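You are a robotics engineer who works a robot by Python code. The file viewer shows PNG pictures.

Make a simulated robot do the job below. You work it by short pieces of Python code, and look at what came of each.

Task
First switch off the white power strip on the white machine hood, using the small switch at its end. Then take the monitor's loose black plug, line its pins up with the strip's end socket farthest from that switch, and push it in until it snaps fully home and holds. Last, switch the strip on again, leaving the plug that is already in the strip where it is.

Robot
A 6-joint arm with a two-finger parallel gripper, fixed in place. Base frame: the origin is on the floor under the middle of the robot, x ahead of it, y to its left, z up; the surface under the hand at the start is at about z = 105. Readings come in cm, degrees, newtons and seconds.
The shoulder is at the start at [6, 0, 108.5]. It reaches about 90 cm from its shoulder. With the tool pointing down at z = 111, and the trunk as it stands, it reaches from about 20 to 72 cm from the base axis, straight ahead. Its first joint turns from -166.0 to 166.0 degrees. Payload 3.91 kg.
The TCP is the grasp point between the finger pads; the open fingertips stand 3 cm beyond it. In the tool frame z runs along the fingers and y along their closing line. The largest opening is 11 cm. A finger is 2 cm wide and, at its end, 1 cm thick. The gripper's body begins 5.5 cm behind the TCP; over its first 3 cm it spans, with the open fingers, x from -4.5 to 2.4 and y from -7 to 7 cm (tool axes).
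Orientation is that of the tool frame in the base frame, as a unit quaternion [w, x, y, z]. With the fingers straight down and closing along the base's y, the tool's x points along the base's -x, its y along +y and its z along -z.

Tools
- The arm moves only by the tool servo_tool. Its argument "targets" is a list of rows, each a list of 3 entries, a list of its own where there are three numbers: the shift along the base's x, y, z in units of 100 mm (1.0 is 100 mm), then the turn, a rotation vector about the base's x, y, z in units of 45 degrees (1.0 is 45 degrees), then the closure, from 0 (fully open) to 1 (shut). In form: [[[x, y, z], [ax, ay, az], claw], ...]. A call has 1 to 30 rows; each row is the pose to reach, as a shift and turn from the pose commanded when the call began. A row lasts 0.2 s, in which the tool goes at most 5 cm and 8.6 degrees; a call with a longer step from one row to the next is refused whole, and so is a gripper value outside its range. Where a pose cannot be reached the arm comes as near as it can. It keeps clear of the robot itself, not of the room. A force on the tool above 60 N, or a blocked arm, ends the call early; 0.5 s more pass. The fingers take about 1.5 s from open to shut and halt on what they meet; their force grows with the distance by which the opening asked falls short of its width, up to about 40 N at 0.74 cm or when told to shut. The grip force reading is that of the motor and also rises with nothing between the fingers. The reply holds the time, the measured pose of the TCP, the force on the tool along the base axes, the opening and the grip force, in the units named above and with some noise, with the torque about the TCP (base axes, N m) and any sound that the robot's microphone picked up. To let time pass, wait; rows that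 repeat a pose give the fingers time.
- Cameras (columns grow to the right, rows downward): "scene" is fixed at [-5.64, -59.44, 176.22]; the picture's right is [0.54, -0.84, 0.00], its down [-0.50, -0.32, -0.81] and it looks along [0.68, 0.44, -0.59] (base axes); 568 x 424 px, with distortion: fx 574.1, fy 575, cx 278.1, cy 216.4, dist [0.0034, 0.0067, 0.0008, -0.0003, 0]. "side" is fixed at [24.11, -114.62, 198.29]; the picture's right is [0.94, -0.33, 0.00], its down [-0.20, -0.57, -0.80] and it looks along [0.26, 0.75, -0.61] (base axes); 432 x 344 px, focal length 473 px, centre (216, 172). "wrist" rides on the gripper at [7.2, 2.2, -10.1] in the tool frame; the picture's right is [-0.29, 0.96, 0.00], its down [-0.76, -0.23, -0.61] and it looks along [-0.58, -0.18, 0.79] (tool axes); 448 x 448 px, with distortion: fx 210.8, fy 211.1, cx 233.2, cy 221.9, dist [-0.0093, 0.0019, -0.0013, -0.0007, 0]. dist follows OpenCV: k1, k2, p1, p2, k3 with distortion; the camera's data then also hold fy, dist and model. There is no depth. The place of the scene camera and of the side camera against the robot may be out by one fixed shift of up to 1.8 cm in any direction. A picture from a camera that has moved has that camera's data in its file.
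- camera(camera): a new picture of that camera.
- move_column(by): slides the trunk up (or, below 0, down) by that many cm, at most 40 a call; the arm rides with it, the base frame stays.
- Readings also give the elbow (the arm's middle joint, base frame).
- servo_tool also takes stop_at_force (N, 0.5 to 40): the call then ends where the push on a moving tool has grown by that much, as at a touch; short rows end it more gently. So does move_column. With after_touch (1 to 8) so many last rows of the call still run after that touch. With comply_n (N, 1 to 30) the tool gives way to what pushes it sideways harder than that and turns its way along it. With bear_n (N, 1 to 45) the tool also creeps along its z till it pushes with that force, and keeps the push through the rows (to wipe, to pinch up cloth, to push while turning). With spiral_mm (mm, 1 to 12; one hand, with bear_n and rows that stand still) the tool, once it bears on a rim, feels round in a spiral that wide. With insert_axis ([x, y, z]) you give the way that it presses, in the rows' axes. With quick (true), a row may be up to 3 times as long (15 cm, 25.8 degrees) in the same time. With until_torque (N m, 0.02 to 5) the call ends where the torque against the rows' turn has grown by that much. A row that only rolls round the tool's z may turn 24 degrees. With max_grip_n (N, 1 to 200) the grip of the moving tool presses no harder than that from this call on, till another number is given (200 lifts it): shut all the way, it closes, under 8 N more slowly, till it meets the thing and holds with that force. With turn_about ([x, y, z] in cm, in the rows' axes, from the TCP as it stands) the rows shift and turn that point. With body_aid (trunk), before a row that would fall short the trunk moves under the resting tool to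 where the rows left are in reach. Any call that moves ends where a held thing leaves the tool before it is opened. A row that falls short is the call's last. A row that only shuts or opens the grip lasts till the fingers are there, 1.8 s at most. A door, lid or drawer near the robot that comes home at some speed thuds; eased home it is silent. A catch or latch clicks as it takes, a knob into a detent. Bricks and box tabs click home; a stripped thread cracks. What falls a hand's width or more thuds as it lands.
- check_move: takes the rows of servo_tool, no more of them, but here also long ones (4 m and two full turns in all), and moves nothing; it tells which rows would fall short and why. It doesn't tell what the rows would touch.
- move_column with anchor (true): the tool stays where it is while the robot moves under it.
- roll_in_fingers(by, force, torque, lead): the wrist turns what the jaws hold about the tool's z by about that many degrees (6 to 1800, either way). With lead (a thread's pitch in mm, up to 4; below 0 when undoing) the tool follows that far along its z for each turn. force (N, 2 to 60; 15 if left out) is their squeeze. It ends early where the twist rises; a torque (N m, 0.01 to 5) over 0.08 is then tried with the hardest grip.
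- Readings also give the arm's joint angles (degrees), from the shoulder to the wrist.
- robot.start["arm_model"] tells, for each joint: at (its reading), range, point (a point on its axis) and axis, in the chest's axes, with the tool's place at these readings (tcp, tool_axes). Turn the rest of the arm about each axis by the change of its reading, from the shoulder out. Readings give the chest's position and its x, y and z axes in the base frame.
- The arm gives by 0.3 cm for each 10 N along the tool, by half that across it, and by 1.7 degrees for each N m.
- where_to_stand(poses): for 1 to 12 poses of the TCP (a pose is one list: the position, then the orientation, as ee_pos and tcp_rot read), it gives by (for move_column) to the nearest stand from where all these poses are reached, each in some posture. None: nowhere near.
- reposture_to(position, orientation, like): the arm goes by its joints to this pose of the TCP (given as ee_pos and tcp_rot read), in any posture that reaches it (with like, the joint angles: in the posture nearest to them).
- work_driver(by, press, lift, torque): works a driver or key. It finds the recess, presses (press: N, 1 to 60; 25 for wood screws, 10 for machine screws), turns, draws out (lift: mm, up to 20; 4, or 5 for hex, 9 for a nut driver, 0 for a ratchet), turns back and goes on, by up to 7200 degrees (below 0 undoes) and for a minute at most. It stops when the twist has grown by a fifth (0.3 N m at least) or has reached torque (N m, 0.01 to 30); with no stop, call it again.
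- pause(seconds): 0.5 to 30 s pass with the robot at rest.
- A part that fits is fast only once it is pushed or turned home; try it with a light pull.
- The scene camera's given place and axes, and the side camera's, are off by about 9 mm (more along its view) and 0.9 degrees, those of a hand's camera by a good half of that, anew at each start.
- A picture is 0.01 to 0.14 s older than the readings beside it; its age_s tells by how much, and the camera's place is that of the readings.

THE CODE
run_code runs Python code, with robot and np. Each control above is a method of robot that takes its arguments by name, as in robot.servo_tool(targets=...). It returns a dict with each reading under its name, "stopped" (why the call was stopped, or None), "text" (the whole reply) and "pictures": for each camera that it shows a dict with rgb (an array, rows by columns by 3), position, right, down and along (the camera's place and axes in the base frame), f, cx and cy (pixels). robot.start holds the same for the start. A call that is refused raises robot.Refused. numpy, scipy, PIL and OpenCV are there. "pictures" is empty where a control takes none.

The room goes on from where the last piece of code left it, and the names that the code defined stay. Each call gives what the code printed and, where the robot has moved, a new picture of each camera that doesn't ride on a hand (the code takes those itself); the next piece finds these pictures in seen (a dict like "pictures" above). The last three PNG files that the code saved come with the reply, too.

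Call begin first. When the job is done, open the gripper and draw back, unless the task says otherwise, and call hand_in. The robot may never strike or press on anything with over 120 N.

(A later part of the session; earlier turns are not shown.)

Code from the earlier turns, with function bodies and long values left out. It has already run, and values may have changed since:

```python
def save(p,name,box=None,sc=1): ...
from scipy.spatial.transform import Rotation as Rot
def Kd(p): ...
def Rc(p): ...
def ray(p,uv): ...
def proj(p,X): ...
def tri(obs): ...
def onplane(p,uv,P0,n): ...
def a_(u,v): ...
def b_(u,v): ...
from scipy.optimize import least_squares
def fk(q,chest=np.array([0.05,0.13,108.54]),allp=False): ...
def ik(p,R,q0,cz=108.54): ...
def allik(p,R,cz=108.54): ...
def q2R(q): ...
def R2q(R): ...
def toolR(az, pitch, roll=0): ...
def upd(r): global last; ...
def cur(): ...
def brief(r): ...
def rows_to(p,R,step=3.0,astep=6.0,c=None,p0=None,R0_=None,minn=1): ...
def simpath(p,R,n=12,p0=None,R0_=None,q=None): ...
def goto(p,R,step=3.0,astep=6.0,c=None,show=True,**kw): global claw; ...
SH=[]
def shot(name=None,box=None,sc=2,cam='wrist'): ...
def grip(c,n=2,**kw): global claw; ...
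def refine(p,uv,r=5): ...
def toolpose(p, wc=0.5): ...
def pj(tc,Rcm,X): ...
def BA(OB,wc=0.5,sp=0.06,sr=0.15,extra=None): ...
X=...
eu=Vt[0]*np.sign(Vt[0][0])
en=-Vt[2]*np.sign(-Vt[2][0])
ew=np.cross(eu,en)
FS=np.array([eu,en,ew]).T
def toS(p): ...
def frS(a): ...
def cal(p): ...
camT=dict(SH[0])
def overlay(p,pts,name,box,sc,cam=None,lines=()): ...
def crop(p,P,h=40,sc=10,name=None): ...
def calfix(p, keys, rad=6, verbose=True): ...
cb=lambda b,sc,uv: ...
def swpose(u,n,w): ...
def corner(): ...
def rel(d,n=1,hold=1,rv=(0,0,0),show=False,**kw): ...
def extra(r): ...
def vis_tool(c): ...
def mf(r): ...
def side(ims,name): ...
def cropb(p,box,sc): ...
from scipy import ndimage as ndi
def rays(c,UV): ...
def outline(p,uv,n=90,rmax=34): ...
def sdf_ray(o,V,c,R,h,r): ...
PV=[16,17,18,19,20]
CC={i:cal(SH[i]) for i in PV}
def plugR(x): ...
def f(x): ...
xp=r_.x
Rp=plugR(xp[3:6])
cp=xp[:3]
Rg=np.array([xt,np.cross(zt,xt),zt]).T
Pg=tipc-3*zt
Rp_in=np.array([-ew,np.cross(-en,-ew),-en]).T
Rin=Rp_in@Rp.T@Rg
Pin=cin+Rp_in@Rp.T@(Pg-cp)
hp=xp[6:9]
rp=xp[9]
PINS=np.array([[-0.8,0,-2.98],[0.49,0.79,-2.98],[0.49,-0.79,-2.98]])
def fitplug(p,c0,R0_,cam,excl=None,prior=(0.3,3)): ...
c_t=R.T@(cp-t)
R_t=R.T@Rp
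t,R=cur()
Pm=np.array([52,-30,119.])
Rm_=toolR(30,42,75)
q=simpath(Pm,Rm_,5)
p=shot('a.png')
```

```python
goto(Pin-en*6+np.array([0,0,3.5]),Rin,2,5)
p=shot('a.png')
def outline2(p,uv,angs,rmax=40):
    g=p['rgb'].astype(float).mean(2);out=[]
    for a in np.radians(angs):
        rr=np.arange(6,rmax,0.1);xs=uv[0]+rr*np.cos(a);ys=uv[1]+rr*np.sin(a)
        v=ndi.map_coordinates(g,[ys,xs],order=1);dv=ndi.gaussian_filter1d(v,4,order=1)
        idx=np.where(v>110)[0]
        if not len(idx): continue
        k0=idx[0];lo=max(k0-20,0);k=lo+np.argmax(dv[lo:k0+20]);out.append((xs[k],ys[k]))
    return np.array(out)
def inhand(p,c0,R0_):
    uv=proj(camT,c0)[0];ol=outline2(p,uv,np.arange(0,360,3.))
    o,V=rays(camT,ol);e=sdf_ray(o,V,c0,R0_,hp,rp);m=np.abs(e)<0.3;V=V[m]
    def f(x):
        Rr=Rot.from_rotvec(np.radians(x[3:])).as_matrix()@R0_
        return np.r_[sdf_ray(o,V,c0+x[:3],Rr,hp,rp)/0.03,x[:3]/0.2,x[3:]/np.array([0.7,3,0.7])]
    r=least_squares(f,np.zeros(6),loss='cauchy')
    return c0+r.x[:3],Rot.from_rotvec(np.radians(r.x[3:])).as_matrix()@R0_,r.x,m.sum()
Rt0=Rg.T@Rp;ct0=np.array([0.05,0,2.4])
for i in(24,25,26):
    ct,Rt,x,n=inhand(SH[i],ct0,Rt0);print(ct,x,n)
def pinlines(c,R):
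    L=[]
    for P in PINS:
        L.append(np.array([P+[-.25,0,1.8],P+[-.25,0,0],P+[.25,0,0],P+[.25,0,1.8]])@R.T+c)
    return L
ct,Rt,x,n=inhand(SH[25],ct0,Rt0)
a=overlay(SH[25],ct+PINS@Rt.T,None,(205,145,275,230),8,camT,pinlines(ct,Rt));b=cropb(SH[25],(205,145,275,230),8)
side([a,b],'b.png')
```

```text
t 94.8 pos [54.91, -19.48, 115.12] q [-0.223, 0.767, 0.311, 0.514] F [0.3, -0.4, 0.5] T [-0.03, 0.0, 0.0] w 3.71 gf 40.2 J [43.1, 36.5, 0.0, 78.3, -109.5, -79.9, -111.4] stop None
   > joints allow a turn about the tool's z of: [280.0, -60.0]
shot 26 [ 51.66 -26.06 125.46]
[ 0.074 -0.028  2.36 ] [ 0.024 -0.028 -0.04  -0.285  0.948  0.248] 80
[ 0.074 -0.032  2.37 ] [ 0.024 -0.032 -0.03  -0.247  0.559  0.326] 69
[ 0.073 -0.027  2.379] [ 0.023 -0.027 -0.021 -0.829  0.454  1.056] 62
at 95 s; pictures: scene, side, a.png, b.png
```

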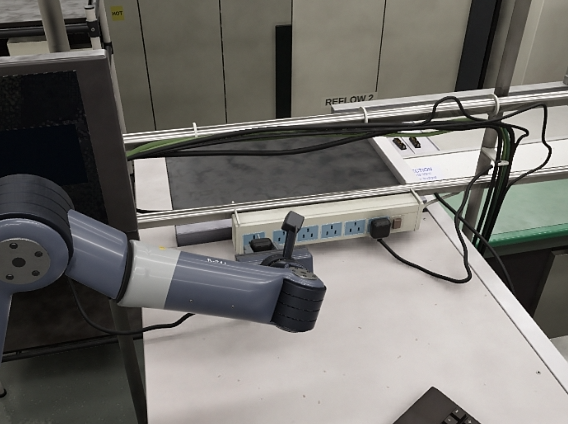

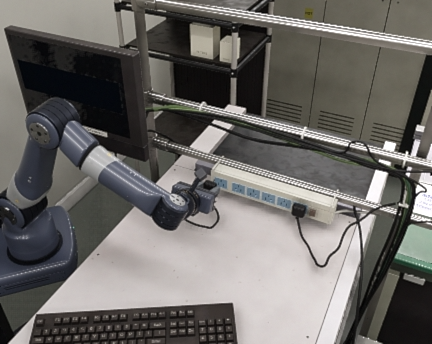

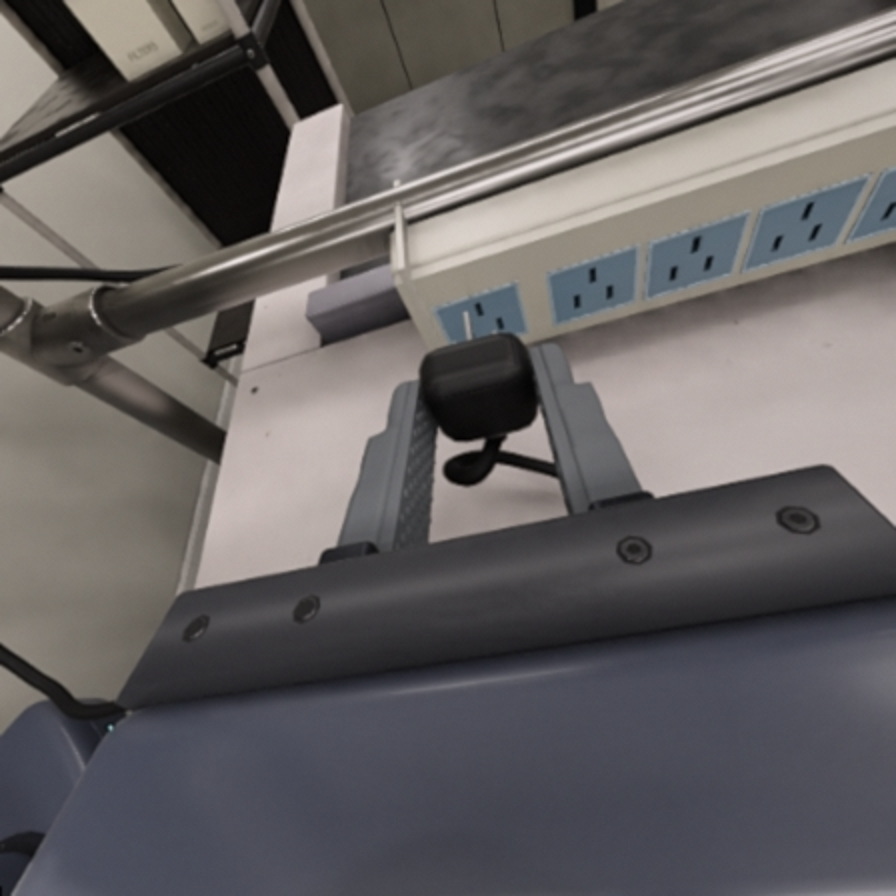

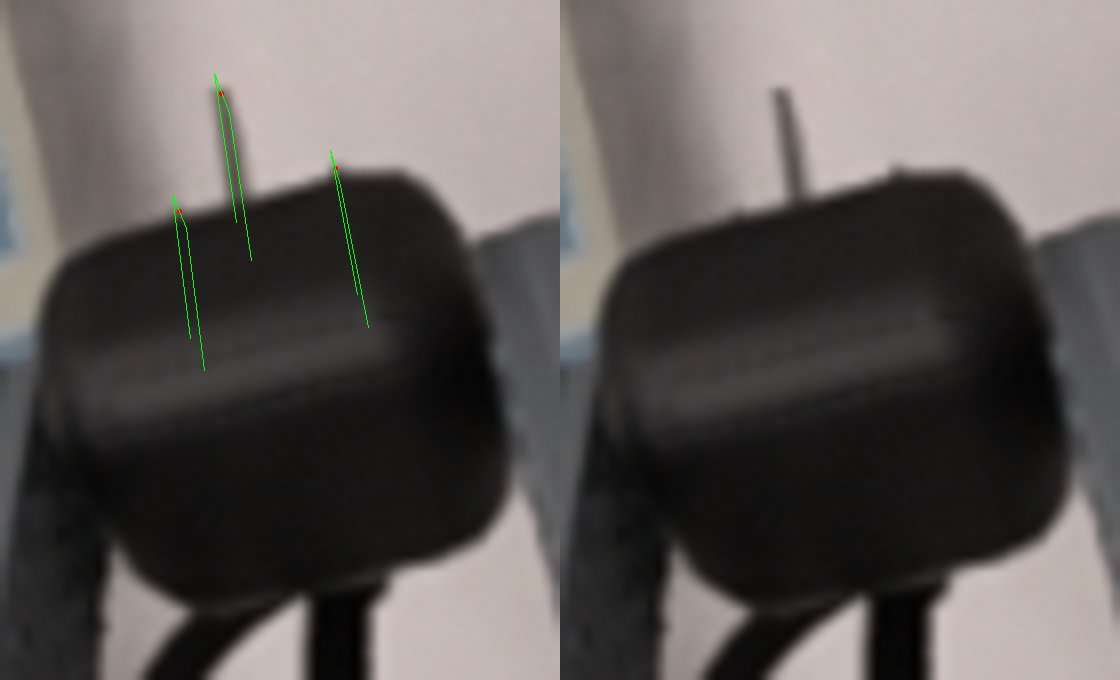

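```python
def camj(j):
    c=dict(CC[PV[j]]);c['position']=c['position']+xp[10+3*j:13+3*j];return c
c19,c20=camj(3),camj(4)
def pinf(x):
    xe,xl,L,hw,yl=x
    P19=np.array([[xl-hw,yl,-L],[xl+hw,yl,-L],[xe-hw,0,-L],[xe+hw,0,-L]])@Rp.T+cp
    o19=np.array([cb((199,138),8,a) for a in[(424,155),(470,150),(322,219),(368,213)]])
    P20=np.array([[xe-hw,0,-L],[xl-hw,yl,-L],[xl-hw,-yl,-L]])@Rp.T+cp
    o20=np.array([cb((194,135),8,a) for a in[(293,207),(370,253),(255,307)]])
    return np.r_[(proj(c19,P19)-o19).ravel(),(proj(c20,P20)-o20).ravel()]
rr=least_squares(pinf,[-.8,.5,2.9,.25,.8]);print(rr.x,rr.fun)
xe,xl,Lp,hw,yl=rr.x
tipsobs=np.array([cb((205,145),8,a) for a in[(220,89),(337,165),(179,212)]])
def inhand2(p,c0,R0_):
    uv=proj(camT,c0)[0];ol=outline2(p,uv,np.arange(0,360,3.))
    o,V=rays(camT,ol);e=sdf_ray(o,V,c0,R0_,hp,rp);m=np.abs(e)<0.3;V=V[m]
    def f(x):
        Rr=Rot.from_rotvec(np.radians(x[3:])).as_matrix()@R0_;c=c0+x[:3]
        T=np.array([[xe-hw,0,-Lp],[xl-hw,yl,-Lp],[xl-hw,-yl,-Lp]])@Rr.T+c
        return np.r_[sdf_ray(o,V,c,Rr,hp,rp)/0.05,x[:3]/0.2,x[3:]/np.array([0.7,3,0.7]),(proj(camT,T)-tipsobs).ravel()/0.4]
    r=least_squares(f,np.zeros(6),loss='soft_l1');print(r.fun[-6:]*.4)
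    return c0+r.x[:3],Rot.from_rotvec(np.radians(r.x[3:])).as_matrix()@R0_,r.x
for i in(24,25):
    ct,Rt,x=inhand2(SH[i],ct0,Rt0);print(ct,x)
```

```text
[-0.778  0.528  2.845  0.273  0.81 ] [ 0.049  0.13   0.099  0.024  0.167  0.3   -0.055  0.374 -0.627  0.123 -0.622  0.156 -0.832  0.02 ]
[-0.075 -0.114  0.076  0.135 -0.36  -0.166]
[ 0.045 -0.033  2.41 ] [-0.005 -0.033  0.01  -0.597 -0.517  0.229]
[-0.172 -0.064  0.06   0.204 -0.415 -0.001]
[ 0.068 -0.024  2.357] [ 0.018 -0.024 -0.043 -0.468 -0.737  0.043]
at 95 s; pictures: none, as the robot has not moved
```

```python
ct=np.array([0.06,-0.03,2.38]);Rt=Rot.from_rotvec(np.radians([-0.3,-0.5,0.1])).as_matrix()@Rt0
PINS=np.array([[xe,0,-Lp],[xl,0.8,-Lp],[xl,-0.8,-Lp]])
Rin=Rp_in@Rt.T
def inspose(gap,du=0,dw=0): return frS([du,-Lp-gap,-0.77+dw])-Rin@ct
def pinerr(t,R):
    c=t+R@ct;Rr=R@Rt
    tip=toS(c+Rr@np.array([0,0,-Lp]))-np.array([0,0,-0.77])
    return tip,np.degrees(Rot.from_matrix(Rr@Rp_in.T).as_rotvec())@FS
goto(inspose(2.0),Rin,1.5,4)
p=shot();c=calfix(p,['1e','2e','2l','2r','3e','3l','3r','4e','4l','4r'],6)
print('read',pinerr(*cur()));print('vis',pinerr(*vis_tool(c)))
e,a=pinerr(*vis_tool(c))
rel(FS@(np.array([0,-0.7,0])-e),2,3,rv=-(FS@a)*0.8,show=True)
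p=shot('a.png');c=calfix(p,['1e','2e','2l','2r','3e','3l','3r','4e','4l','4r'],5)
print('read',pinerr(*cur()));print('vis',pinerr(*vis_tool(c)))
overlay(p,np.array([X['1e'],X['1l'],X['1r']]),'b.png',(195,115,285,205),10,c)
```

```text
t 95.9 pos [56.32, -17.99, 111.42] q [-0.227, 0.763, 0.314, 0.517] F [-0.4, 0.9, 1.3] T [-0.05, 0.01, 0.0] w 3.71 gf 39.5 J [40.5, 40.0, 0.0, 79.9, -107.1, -76.7, -116.0] stop None
   > joints allow a turn about the tool's z of: [280.0, -50.0]
shot 27 [ 53.31 -24.36 121.73]
fix [('1e', [0.1, -0.1]), ('2e', [0.2, 0.1]), ('2l', [0.0, 0.1]), ('2r', [0.2, 0.2]), ('3e', [0.3, 0.0]), ('3l', [0.1, 0.2]), ('3r', [0.2, 0.2]), ('4l', [0.2, 0.3])] [ 0.     0.01  -0.001 -0.02  -0.035  0.036] 0.8
read (array([-0.068, -2.187,  0.001]), array([ 0.088, -0.068,  0.18 ]))
vis (array([-0.104, -2.084, -0.03 ]), array([ 0.115, -0.076,  0.177]))
t 97.3 pos [57.51, -17.12, 111.34] q [-0.226, 0.764, 0.314, 0.517] F [-0.8, -1.1, 0.7] T [-0.04, -0.02, -0.04] w 3.71 gf 39.4 J [38.9, 40.3, 0.0, 79.4, -106.5, -75.4, -115.4] stop None
   > mean force: [-0.55, -0.33, 0.66]
   > joints allow a turn about the tool's z of: [280.0, -50.0]
shot 28 [ 54.26 -23.52 121.76]
fix [('1e', [1.1, 0.3]), ('2e', [1.2, 0.7]), ('2l', [0.9, 0.6]), ('2r', [1.1, 0.7]), ('3e', [1.1, 0.5]), ('3l', [0.8, 0.8]), ('3r', [0.9, 0.7]), ('4l', [0.8, 0.8])] [-0.03   0.049  0.043  0.024 -0.047  0.049] 3.0
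read (array([ 0.172, -0.732, -0.086]), array([-0.007, -0.131,  0.083]))
vis (array([ 0.01 , -0.721, -0.022]), array([ 0.037, -0.136,  0.136]))
at 97 s; pictures: scene, side, a.png, b.png
```

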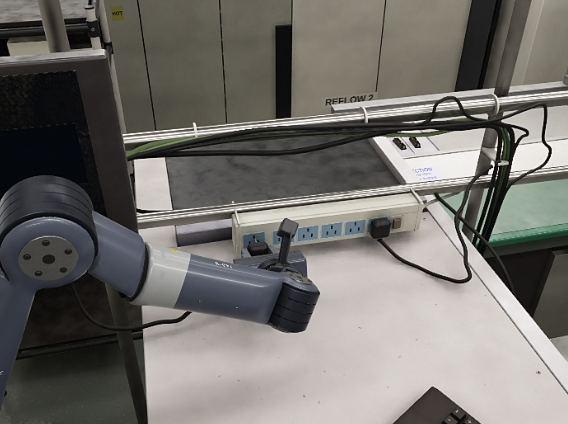

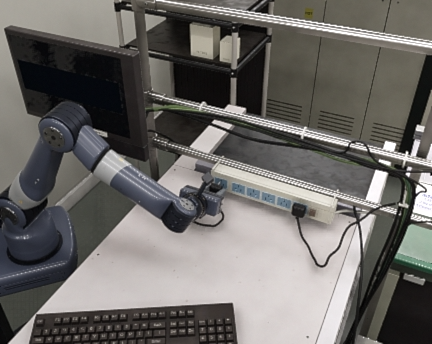

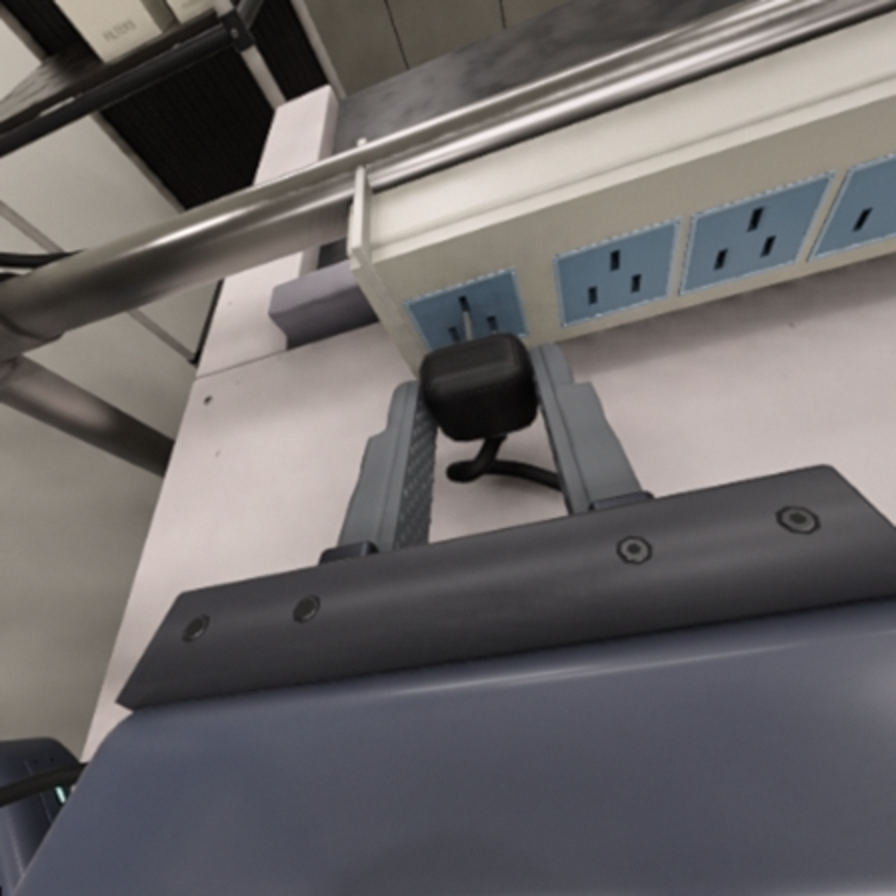

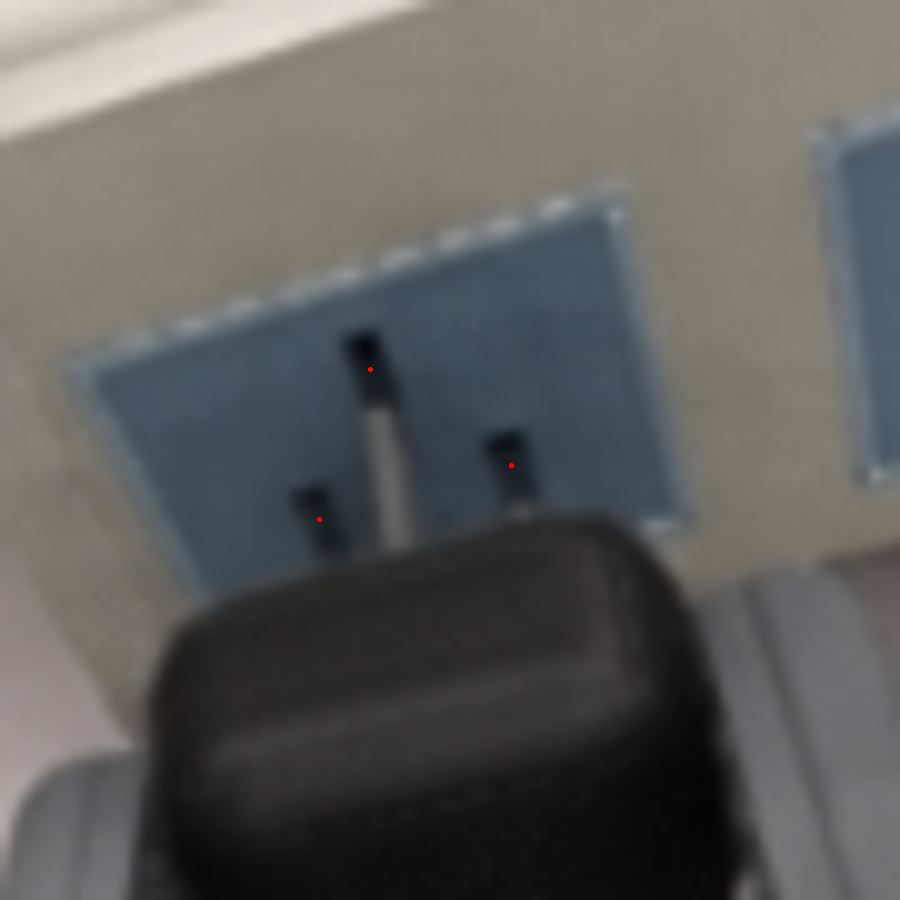

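```python
KEYS=['2e','2l','2r','3e','3l','3r','4l']
def stat(r):
    F=mf(r)@FS;ex=[e for e in extra(r) if not e.startswith('mean force')]
    e,a=pinerr(*cur());print(e,a,'F',F,'T',np.array(r['torque'])@FS,'w',r['grip_width'],ex,r['stopped']);return F,ex
def look(name=None):
    p=shot();c=calfix(p,KEYS,6,False);print('vis',pinerr(*vis_tool(c)))
    im=cropb(p,(195,125,285,230),6)
    if name: im.save(name)
    return im
r=rel(en*0.45,2,3);stat(r);ims=[look()]
for i in range(7):
    r=rel(en*0.12,1,3);F,ex=stat(r)
    if F[1]<-4: break
ims.append(look());side(ims,'a.png')
```

```text
[ 0.121 -0.449  0.02 ] [-0.033 -0.191  0.17 ] F [ 0.01  -0.727  0.442] T [-0.02 -0.05 -0.05] w 3.71 [] None
shot 29 [ 54.56 -23.29 121.78]
vis (array([ 0.004, -0.352, -0.023]), array([ 0.003, -0.098,  0.18 ]))
[ 0.207 -0.216 -0.017] [-0.007 -0.131  0.083] F [-0.136 -0.175  0.688] T [-0.014 -0.042 -0.01 ] w 3.71 [] None
[ 0.201 -0.146 -0.049] [-0.033 -0.191  0.17 ] F [-0.031 -1.582  0.644] T [-0.034  0.007 -0.061] w 3.71 [] None
[ 0.211 -0.149 -0.051] [-0.277 -0.122  0.034] F [-0.582 -3.155 -0.764] T [-0.084 -0.014 -0.032] w 3.71 [] None
[ 0.105 -0.078 -0.03 ] [-0.242 -0.034  0.094] F [-0.94  -5.148 -0.706] T [-0.14  -0.028 -0.073] w 3.71 [] None
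shot 30 [ 54.88 -23.06 121.75]
vis (array([ 0.012, -0.073, -0.067]), array([-0.23 , -0.033,  0.109]))
at 102 s; pictures: scene, side, a.png
```

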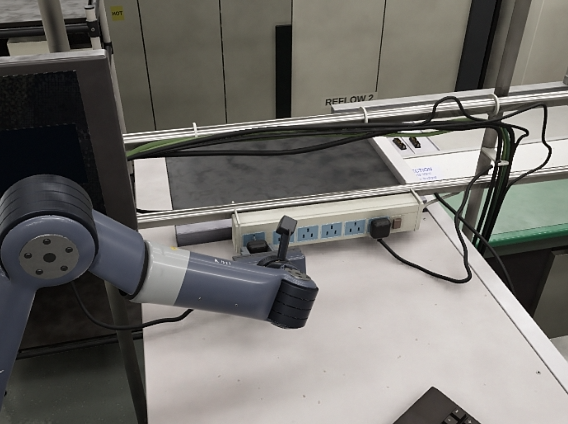

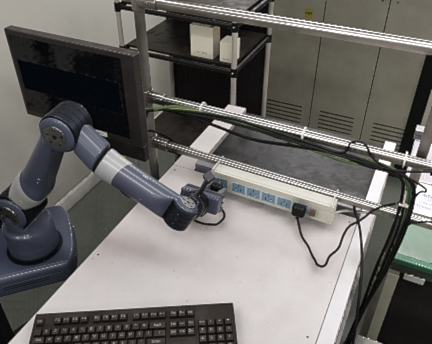

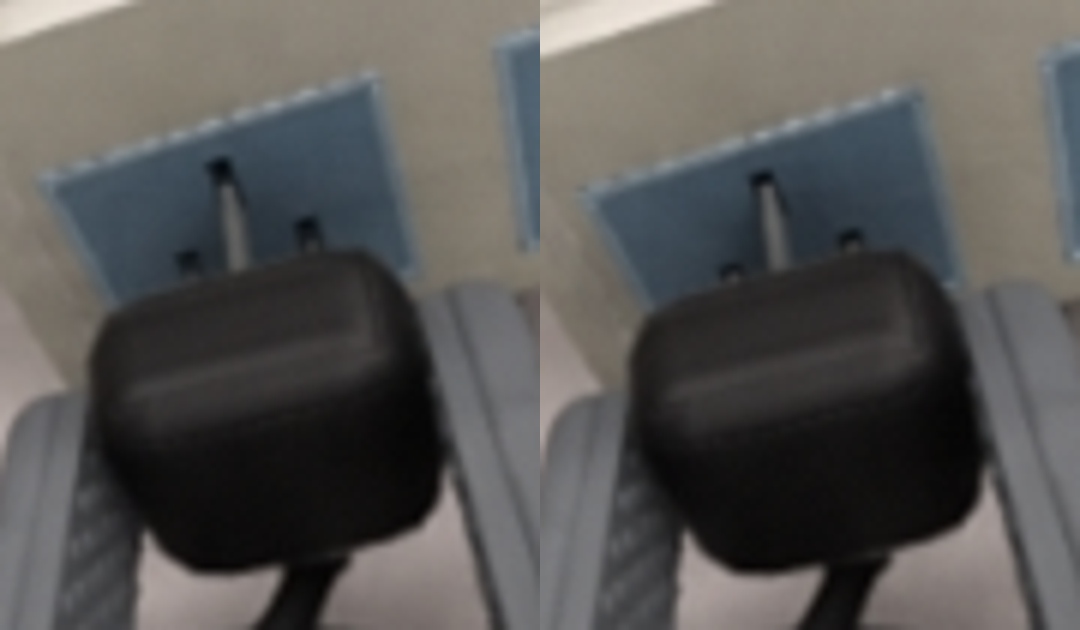

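```python
r=rel(-en*0.45,2,2);stat(r)
r=rel(ew*0.12,1,3);stat(r);ims=[look()]
for i in range(8):
    r=rel(en*0.12,1,3);F,ex=stat(r)
    if F[1]<-5: break
ims.append(look());side(ims,'a.png')
```

```text
[ 0.126 -0.224 -0.036] [-0.095 -0.095  0.107] F [-0.626 -0.514  0.427] T [-0.048 -0.007 -0.071] w 3.71 [] None
[ 0.041 -0.28  -0.038] [-0.095 -0.095  0.107] F [-0.204 -0.098  0.256] T [-0.007 -0.049 -0.   ] w 3.71 [] None
shot 31 [ 54.67 -23.22 121.86]
vis (array([-0.023, -0.212,  0.058]), array([ 0.037, -0.114,  0.151]))
[ 0.044 -0.279 -0.03 ] [-0.007 -0.131  0.083] F [ 0.288 -0.183  0.387] T [-0.027 -0.028 -0.041] w 3.71 [] None
[ 0.005 -0.116  0.158] [-0.007 -0.131  0.083] F [-0.232 -0.551  0.206] T [-0.048 -0.007 -0.061] w 3.71 [] None
[ 0.039 -0.026  0.071] [-0.095 -0.095  0.107] F [-0.114 -0.252  0.658] T [ 0.002  0.014 -0.07 ] w 3.71 [] None
[0.119 0.096 0.13 ] [-0.007 -0.131  0.083] F [ 0.199 -0.366  0.556] T [-0.02  -0.021 -0.04 ] w 3.71 [] None
[0.102 0.103 0.123] [ 0.027 -0.215  0.208] F [-0.321 -3.058  1.172] T [ 0.008 -0.064 -0.04 ] w 3.71 [] None
[0.119 0.109 0.115] [-0.068 -0.279  0.111] F [-0.393 -4.741  1.115] T [-0.021 -0.064 -0.02 ] w 3.71 [] None
[0.237 0.229 0.227] [-0.068 -0.279  0.111] F [-0.672 -5.943  0.822] T [-0.036 -0.106  0.01 ] w 3.71 [] None
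shot 32 [ 55.08 -22.74 121.81]
vis (array([0.008, 0.28 , 0.102]), array([-0.078, -0.202,  0.205]))
at 110 s; pictures: scene, side, a.png
```

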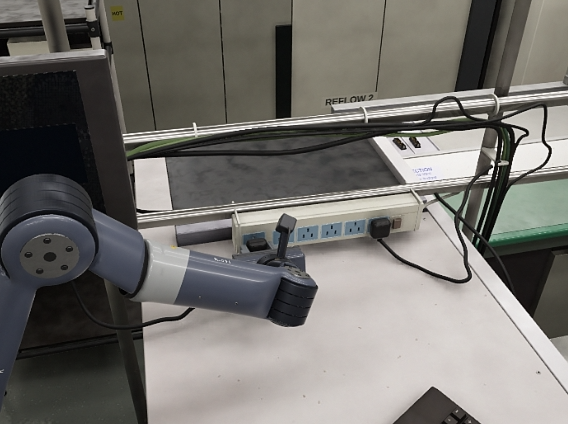

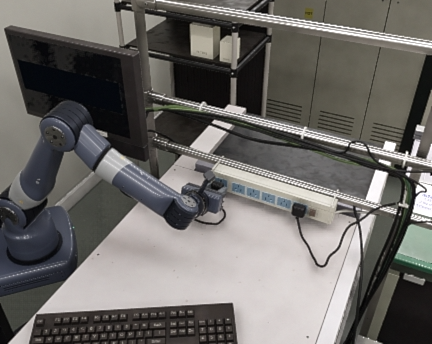

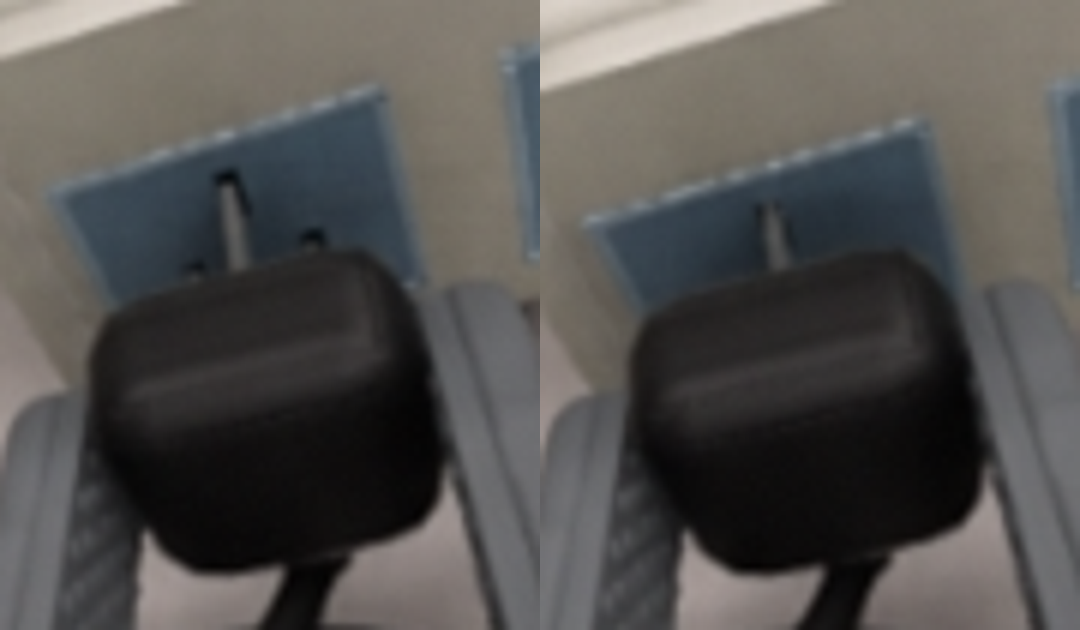

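```python
for i in range(14):
    r=rel(en*0.15,1,3);F,ex=stat(r)
    if F[1]<-22 or abs(F[0])>6 or abs(F[2])>6 or ex: break
look('a.png')
```

```text
[0.033 0.318 0.041] [-0.303 -0.182  0.121] F [ 0.161 -7.603 -0.434] T [-0.105 -0.134 -0.072] w 3.71 [] None
[0.033 0.355 0.041] [-0.191 -0.329  0.075] F [ 0.483 -9.028  0.827] T [-0.091 -0.12  -0.062] w 3.71 [] None
[0.076 0.696 0.149] [-0.103 -0.366  0.051] F [ 0.411 -7.169  0.71 ] T [-0.077 -0.134 -0.061] w 3.71 [] None
[0.069 0.681 0.064] [-0.156 -0.242  0.135] F [-0.974 -7.145  0.959] T [-0.078 -0.12   0.019] w 3.71 [] None
[0.07  0.693 0.062] [-0.286 -0.393 -0.022] F [-0.724 -9.876  0.373] T [-0.08  -0.261  0.059] w 3.71 [] None
[0.054 0.694 0.068] [-0.217 -0.389  0.162] F [ -1.047 -11.769   0.761] T [-0.093 -0.219  0.049] w 3.71 [] None
[0.052 0.714 0.074] [-0.269 -0.265  0.246] F [ -1.626 -15.454   0.138] T [-0.129 -0.198  0.058] w 3.71 [] None
[0.05  0.877 0.12 ] [-0.305 -0.353  0.186] F [ -2.522 -17.022   0.243] T [-0.144 -0.226  0.077] w 3.69 [] None
[-0.031  0.976  0.179] [-0.286 -0.393 -0.022] F [ -1.89  -18.712   0.632] T [-0.213 -0.226  0.036] w 3.69 [] None
[-0.02   1.024  0.178] [-0.409 -0.444 -0.058] F [ -2.321 -20.719   0.798] T [-0.221 -0.261  0.056] w 3.69 [] None
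[0.049 1.035 0.18 ] [-0.634 -0.319  0.099] F [ -2.167 -23.182   0.079] T [-0.271 -0.268  0.095] w 3.69 [] None
shot 33 [ 55.55 -22.17 121.89]
vis (array([0.016, 1.07 , 0.116]), array([-0.544, -0.346,  0.087]))
at 120 s; pictures: scene, side, a.png
```

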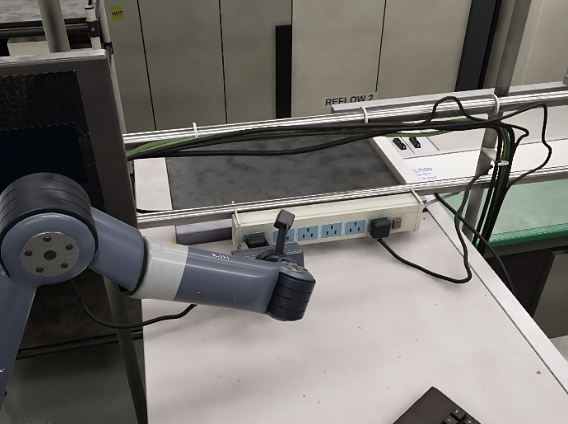

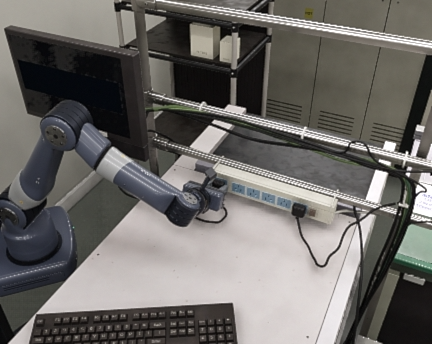

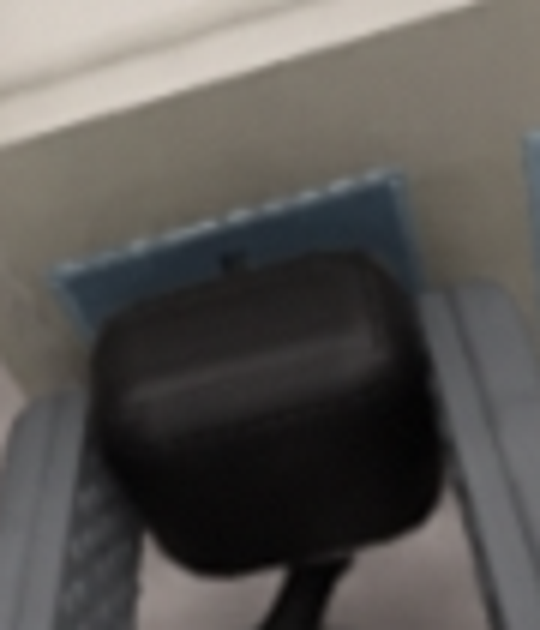

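```python
r=rel(-eu*0.05,1,3,rv=-en*0.6);stat(r)
for i in range(10):
    r=rel(en*0.15,1,3);F,ex=stat(r)
    if F[1]<-34 or abs(F[0])>7 or abs(F[2])>7 or ex: break
look('a.png')
```

```text
[0.045 1.071 0.192] [-0.6   -0.742 -0.187] F [ -0.242 -22.493   0.06 ] T [-0.269 -0.212  0.005] w 3.69 [] None
[0.052 1.41  0.219] [-0.625 -0.802 -0.1  ] F [  0.267 -20.145   0.265] T [-0.198 -0.212 -0.024] w 3.69 ['heard: snap'] None
shot 34 [ 55.79 -21.8  122.03]
vis (array([0.002, 1.487, 0.136]), array([-0.519, -0.802, -0.098]))
at 122 s; pictures: scene, side, a.png
```

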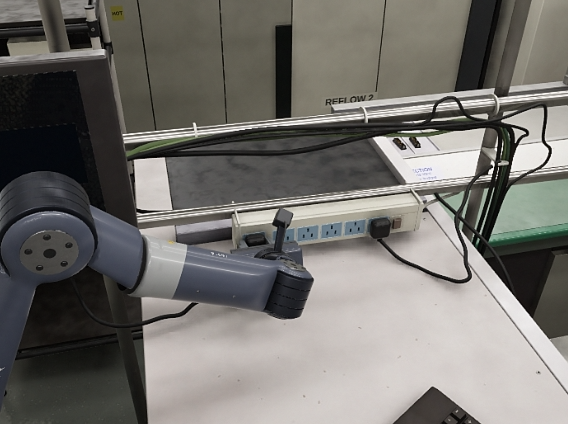

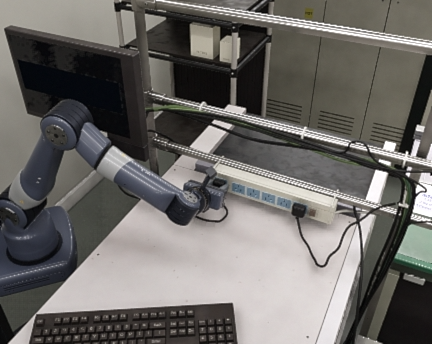

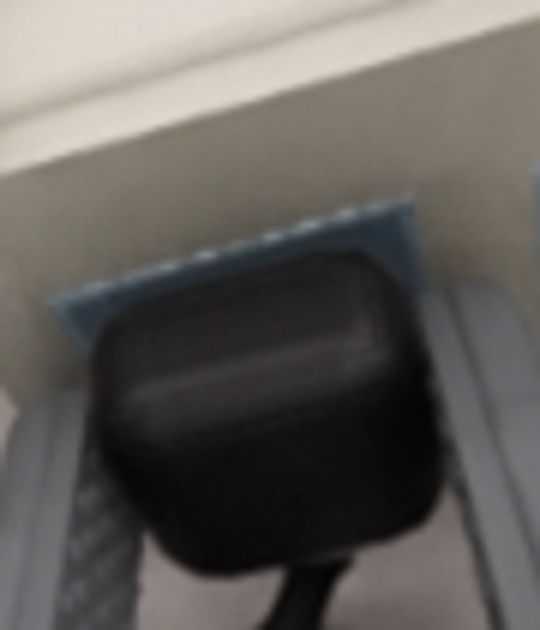

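```python
for i in range(6):
    r=rel(en*0.12,1,3);F,ex=stat(r)
    if F[1]<-30 or abs(F[0])>7 or abs(F[2])>7: break
a=look()
side([cropb(SH[34],(195,125,285,230),6),a],'a.png')
```

```text
[0.059 1.419 0.232] [-0.479 -0.863 -0.087] F [ -0.861 -19.932   0.079] T [-0.22  -0.219  0.036] w 3.69 [] None
[0.066 1.426 0.232] [-0.479 -0.863 -0.087] F [ -1.547 -21.96   -0.051] T [-0.235 -0.204  0.075] w 3.69 [] None
[0.052 1.424 0.229] [-0.625 -0.802 -0.1  ] F [  0.087 -24.751  -0.546] T [-0.264 -0.19   0.075] w 3.69 [] None
[0.052 1.432 0.232] [-0.59  -0.715 -0.04 ] F [ -0.604 -29.157  -1.269] T [-0.221 -0.162  0.055] w 3.69 [] None
[0.066 1.431 0.232] [-0.6   -0.742 -0.187] F [ -0.957 -30.033  -1.364] T [-0.206 -0.176  0.026] w 3.69 [] None
shot 35 [ 55.81 -21.82 122.18]
vis (array([0.003, 1.494, 0.175]), array([-0.574, -0.661, -0.136]))
at 126 s; pictures: scene, side, a.png
```

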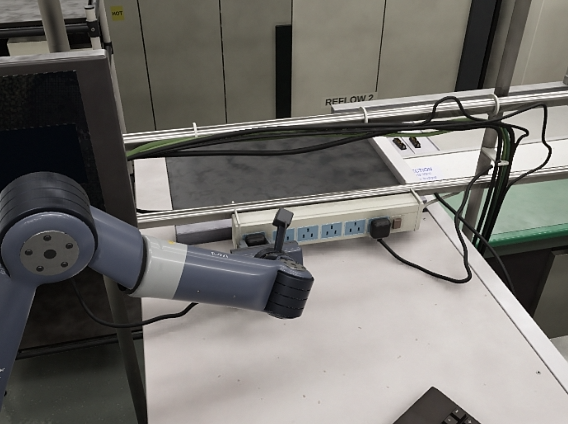

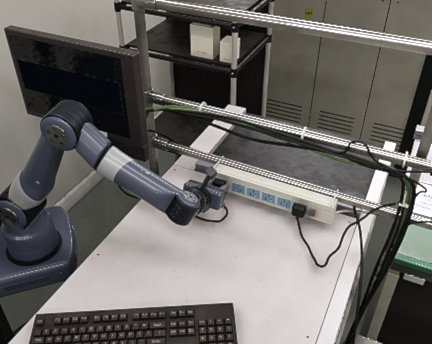

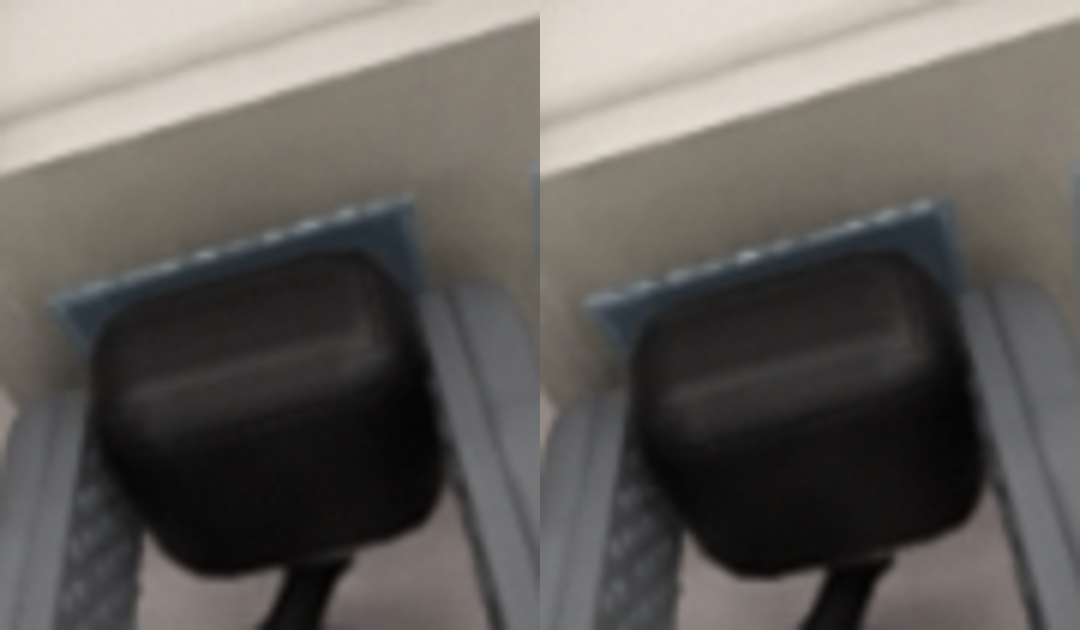

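```python
r=rel(-en*0.9,3,3);F,ex=stat(r)
for i in range(14):
    if F[1]>3.0: break
    r=rel(-en*(0.2 if F[1]<-5 else 0.08),1,3);F,ex=stat(r)
a=look()
for i in range(8):
    if F[1]<-1.0: break
    r=rel(en*0.1,1,3);F,ex=stat(r)
side([a,look()],'a.png')
```

```text
[0.065 1.434 0.235] [-0.453 -0.803 -0.174] F [  0.984 -13.427   0.892] T [-0.176 -0.134 -0.024] w 3.69 [] None
[0.062 1.435 0.236] [-0.33  -0.752 -0.138] F [ 0.955 -7.563  1.654] T [-0.161 -0.205 -0.073] w 3.69 [] None
[0.055 1.428 0.235] [-0.33  -0.752 -0.138] F [ 2.278 -3.308  1.632] T [-0.098 -0.17  -0.072] w 3.69 [] None
[0.055 1.428 0.225] [-0.33  -0.752 -0.138] F [ 2.968 -1.414  1.882] T [-0.125 -0.184 -0.102] w 3.69 [] None
[0.054 1.43  0.238] [-0.183 -0.812 -0.125] F [1.102 0.966 2.013] T [-0.047 -0.191 -0.121] w 3.69 [] None
[0.054 1.43  0.238] [-0.183 -0.812 -0.125] F [0.866 1.066 2.447] T [-0.048 -0.205 -0.081] w 3.69 [] None
[0.055 1.43  0.228] [-0.183 -0.812 -0.125] F [2.024 3.025 2.968] T [-0.019 -0.177 -0.12 ] w 3.69 [] None
shot 36 [ 55.82 -21.74 121.94]
vis (array([0.018, 1.519, 0.132]), array([-0.164, -0.765, -0.127]))
[0.062 1.423 0.229] [-0.183 -0.812 -0.125] F [1.354 1.341 2.477] T [-0.048 -0.149 -0.081] w 3.69 [] None
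[0.062 1.423 0.229] [-0.183 -0.812 -0.125] F [ 0.454 -0.836  2.083] T [ 0.002 -0.184 -0.109] w 3.69 [] None
[0.062 1.423 0.229] [-0.183 -0.812 -0.125] F [-0.578 -2.716  1.925] T [ 0.016 -0.198 -0.089] w 3.69 [] None
shot 37 [ 55.83 -21.75 121.94]
vis (array([0.02 , 1.521, 0.133]), array([-0.165, -0.742, -0.115]))
at 136 s; pictures: scene, side, a.png
```

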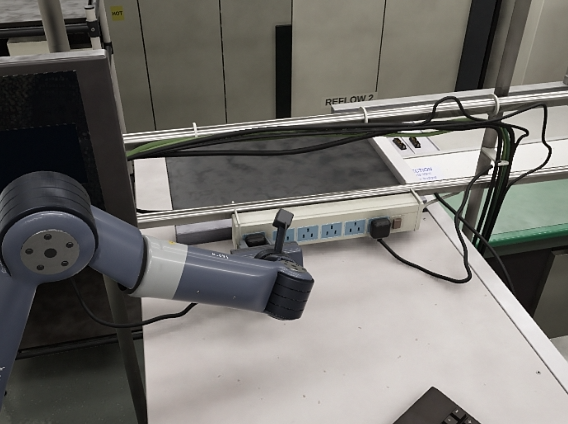

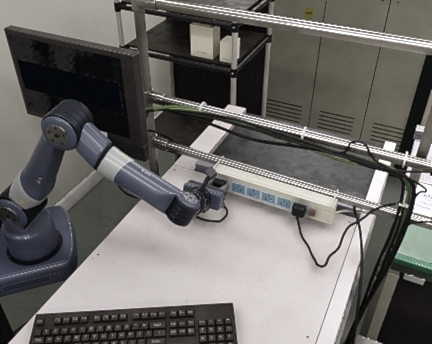

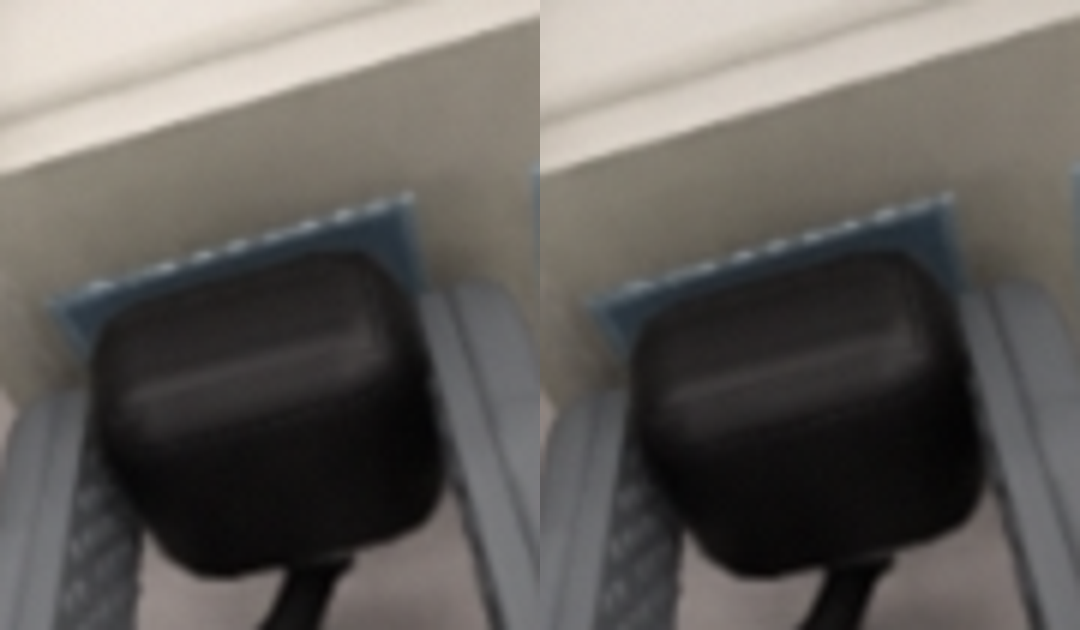

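```python
grip(1-6.5/11,4)
t,R=cur()
r=rel(-R[:,2]*4.5+np.array([0,0,0.8]),6,2,show=True,stop_at_force=6)
p=shot();iA=len(SH)-1
goto(frS([1,-10,6.5]),toolR(42,25),2,5,c=0.0)
p=shot('a.png');iB=len(SH)-1
goto(frS([9,-9.5,5]),toolR(42,20),2,5)
p=shot('b.png');iC=len(SH)-1
```

```text
t 137.2 pos [59.14, -15.33, 111.57] q [-0.221, 0.764, 0.315, 0.518] F [0.7, 0.4, -0.2] T [0.0, -0.02, 0.06] w 6.49 gf 0.0 J [36.1, 40.4, 0.0, 78.9, -105.4, -72.7, -114.8] stop None
   > mean force: [-0.33, -0.18, 0.47]
   > joints allow a turn about the tool's z of: [280.0, -50.0]
t 139.8 pos [56.06, -18.4, 114.05] q [-0.221, 0.764, 0.315, 0.518] F [0.6, -0.2, 0.2] T [-0.01, 0.0, -0.02] w 6.49 gf 0.0 J [41.1, 37.6, 0.0, 78.8, -108.1, -77.8, -113.2] stop None
   > mean force: [-0.18, 0.21, 0.2]
   > joints allow a turn about the tool's z of: [280.0, -60.0]
shot 38 [ 52.91 -24.69 124.34]
t 140.8 pos [55.32, -20.73, 117.87] q [-0.194, 0.787, 0.302, 0.502] F [-0.1, -0.6, -0.4] T [0.0, -0.01, 0.0] w 11.01 gf 0.1 J [43.1, 33.8, 0.0, 75.4, -112.4, -77.9, -105.7] stop None
   > joints allow a turn about the tool's z of: [270.0, -60.0]
shot 39 [ 52.18 -26.31 128.68]
t 142.8 pos [61.2, -26.0, 116.07] q [-0.207, 0.766, 0.296, 0.532] F [-0.1, -0.3, 0.0] T [0.01, -0.02, 0.01] w 11.01 gf 0.0 J [43.5, 47.7, 0.0, 58.0, -108.7, -80.8, -103.4] stop None
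   > joints allow a turn about the tool's z of: [270.0, -60.0]
shot 40 [ 57.43 -32.32 126.3 ]
at 143 s; pictures: scene, side, a.png, b.png
```

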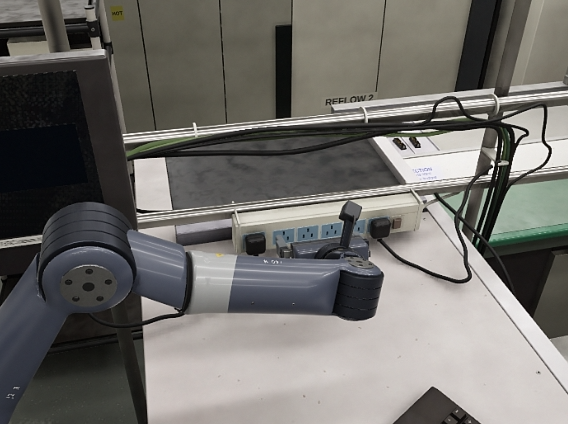

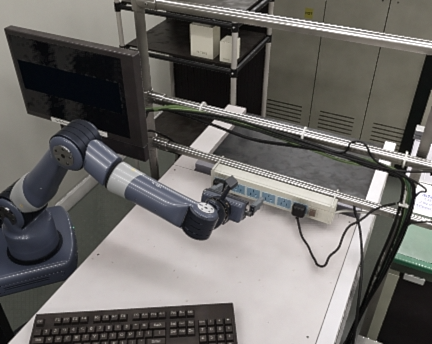

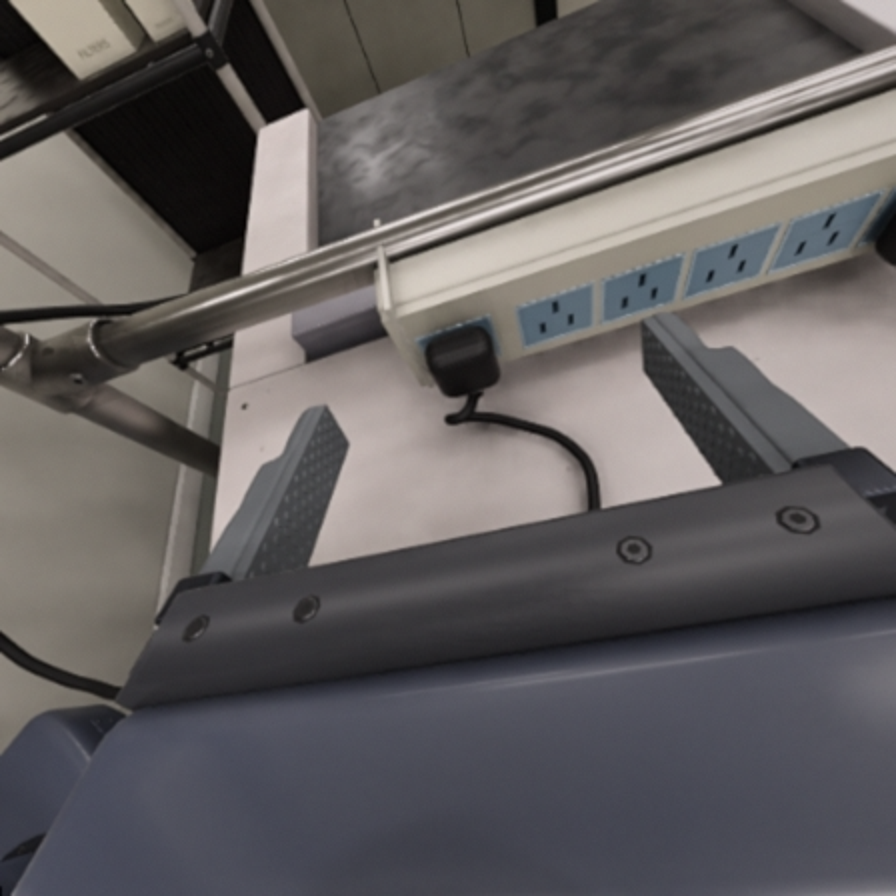

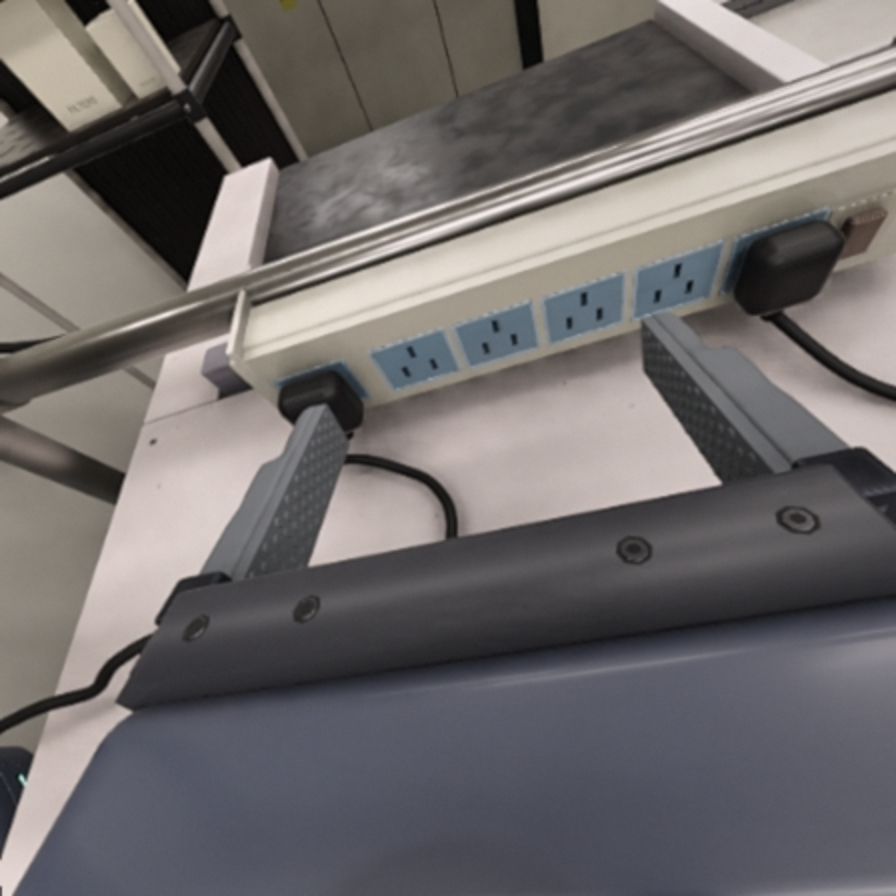

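```python
def outline3(p,uv,cam,c0,R0_):
    g=p['rgb'].astype(float).mean(2);out=[]
    for a in np.radians(np.arange(0,360,4.)):
        rr=np.arange(5,45,0.1);xs=uv[0]+rr*np.cos(a);ys=uv[1]+rr*np.sin(a)
        o,V=rays(cam,np.c_[xs,ys][::5]);e=sdf_ray(o,V,c0,R0_,hp,rp);k0=5*np.argmin(np.abs(e))
        v=ndi.map_coordinates(g,[ys,xs],order=1,mode='nearest');dv=ndi.gaussian_filter1d(v,5,order=1)
        lo=max(k0-28,0);k=lo+np.argmax(dv[lo:k0+28])
        if dv[k]>1.0: out.append((xs[k],ys[k]))
    return np.array(out)
def seat(views,u0):
    c0=frS([u0,-1.25,-0.7]);RS=[]
    for i,keys in views:
        c=calfix(SH[i],keys,6,False);RS.append(rays(c,outline3(SH[i],proj(c,c0)[0],c,c0,Rp_in)))
    f=lambda x:np.concatenate([sdf_ray(o,V,c0+x[:3],Rot.from_rotvec(np.radians(x[3:])).as_matrix()@Rp_in,hp,rp)/0.04 for o,V in RS]+[x[3:]/2])
    r=least_squares(f,np.zeros(6),loss='cauchy');print(toS(c0+r.x[:3]),r.x[3:]@FS,[len(V) for o,V in RS])
K2=['2e','2l','2r','3e','3r','4e','4l','4r'];K5=['5e','5l','5r','4e','4l','4r']
goto(frS([14,-9,3.5]),toolR(40,15),2,5,c=1.0,show=False)
grip(1.0,2)
p=shot('a.png');iD=len(SH)-1
seat([(iA,['2e','2l','2r','3e','3r']),(iB,K2),(iD,['2e','2l','2r','5e','5l','5r'])],0)
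seat([(9,K5),(10,K5),(7,['5e','5l','5r','3e','3l','3r'])],23.95)
seat([(iC,K5),(iD,['2e','2l','2r','5e','5l','5r'])],23.95)
```

```text
t 145.3 pos [65.08, -29.17, 114.6] q [-0.207, 0.746, 0.267, 0.574] F [-0.3, 0.3, -0.4] T [0.0, 0.01, -0.02] w 0.0 gf 29.6 J [43.8, 56.3, 0.0, 48.1, -102.9, -80.0, -102.4] stop None
   > mean force: [-0.15, 0.16, 0.07]
   > joints allow a turn about the tool's z of: [270.0, -70.0]
shot 41 [ 60.19 -36.02 124.13]
[-0.012 -1.125 -0.719] [-10.803  -2.032  -0.629] [85, 87, 84]
[23.962 -1.152 -0.688] [-15.702  -0.955   0.975] [87, 87, 84]
[23.884 -1.322 -0.597] [-8.039  5.653  2.798] [73, 72]
at 145 s; pictures: scene, side, a.png
```

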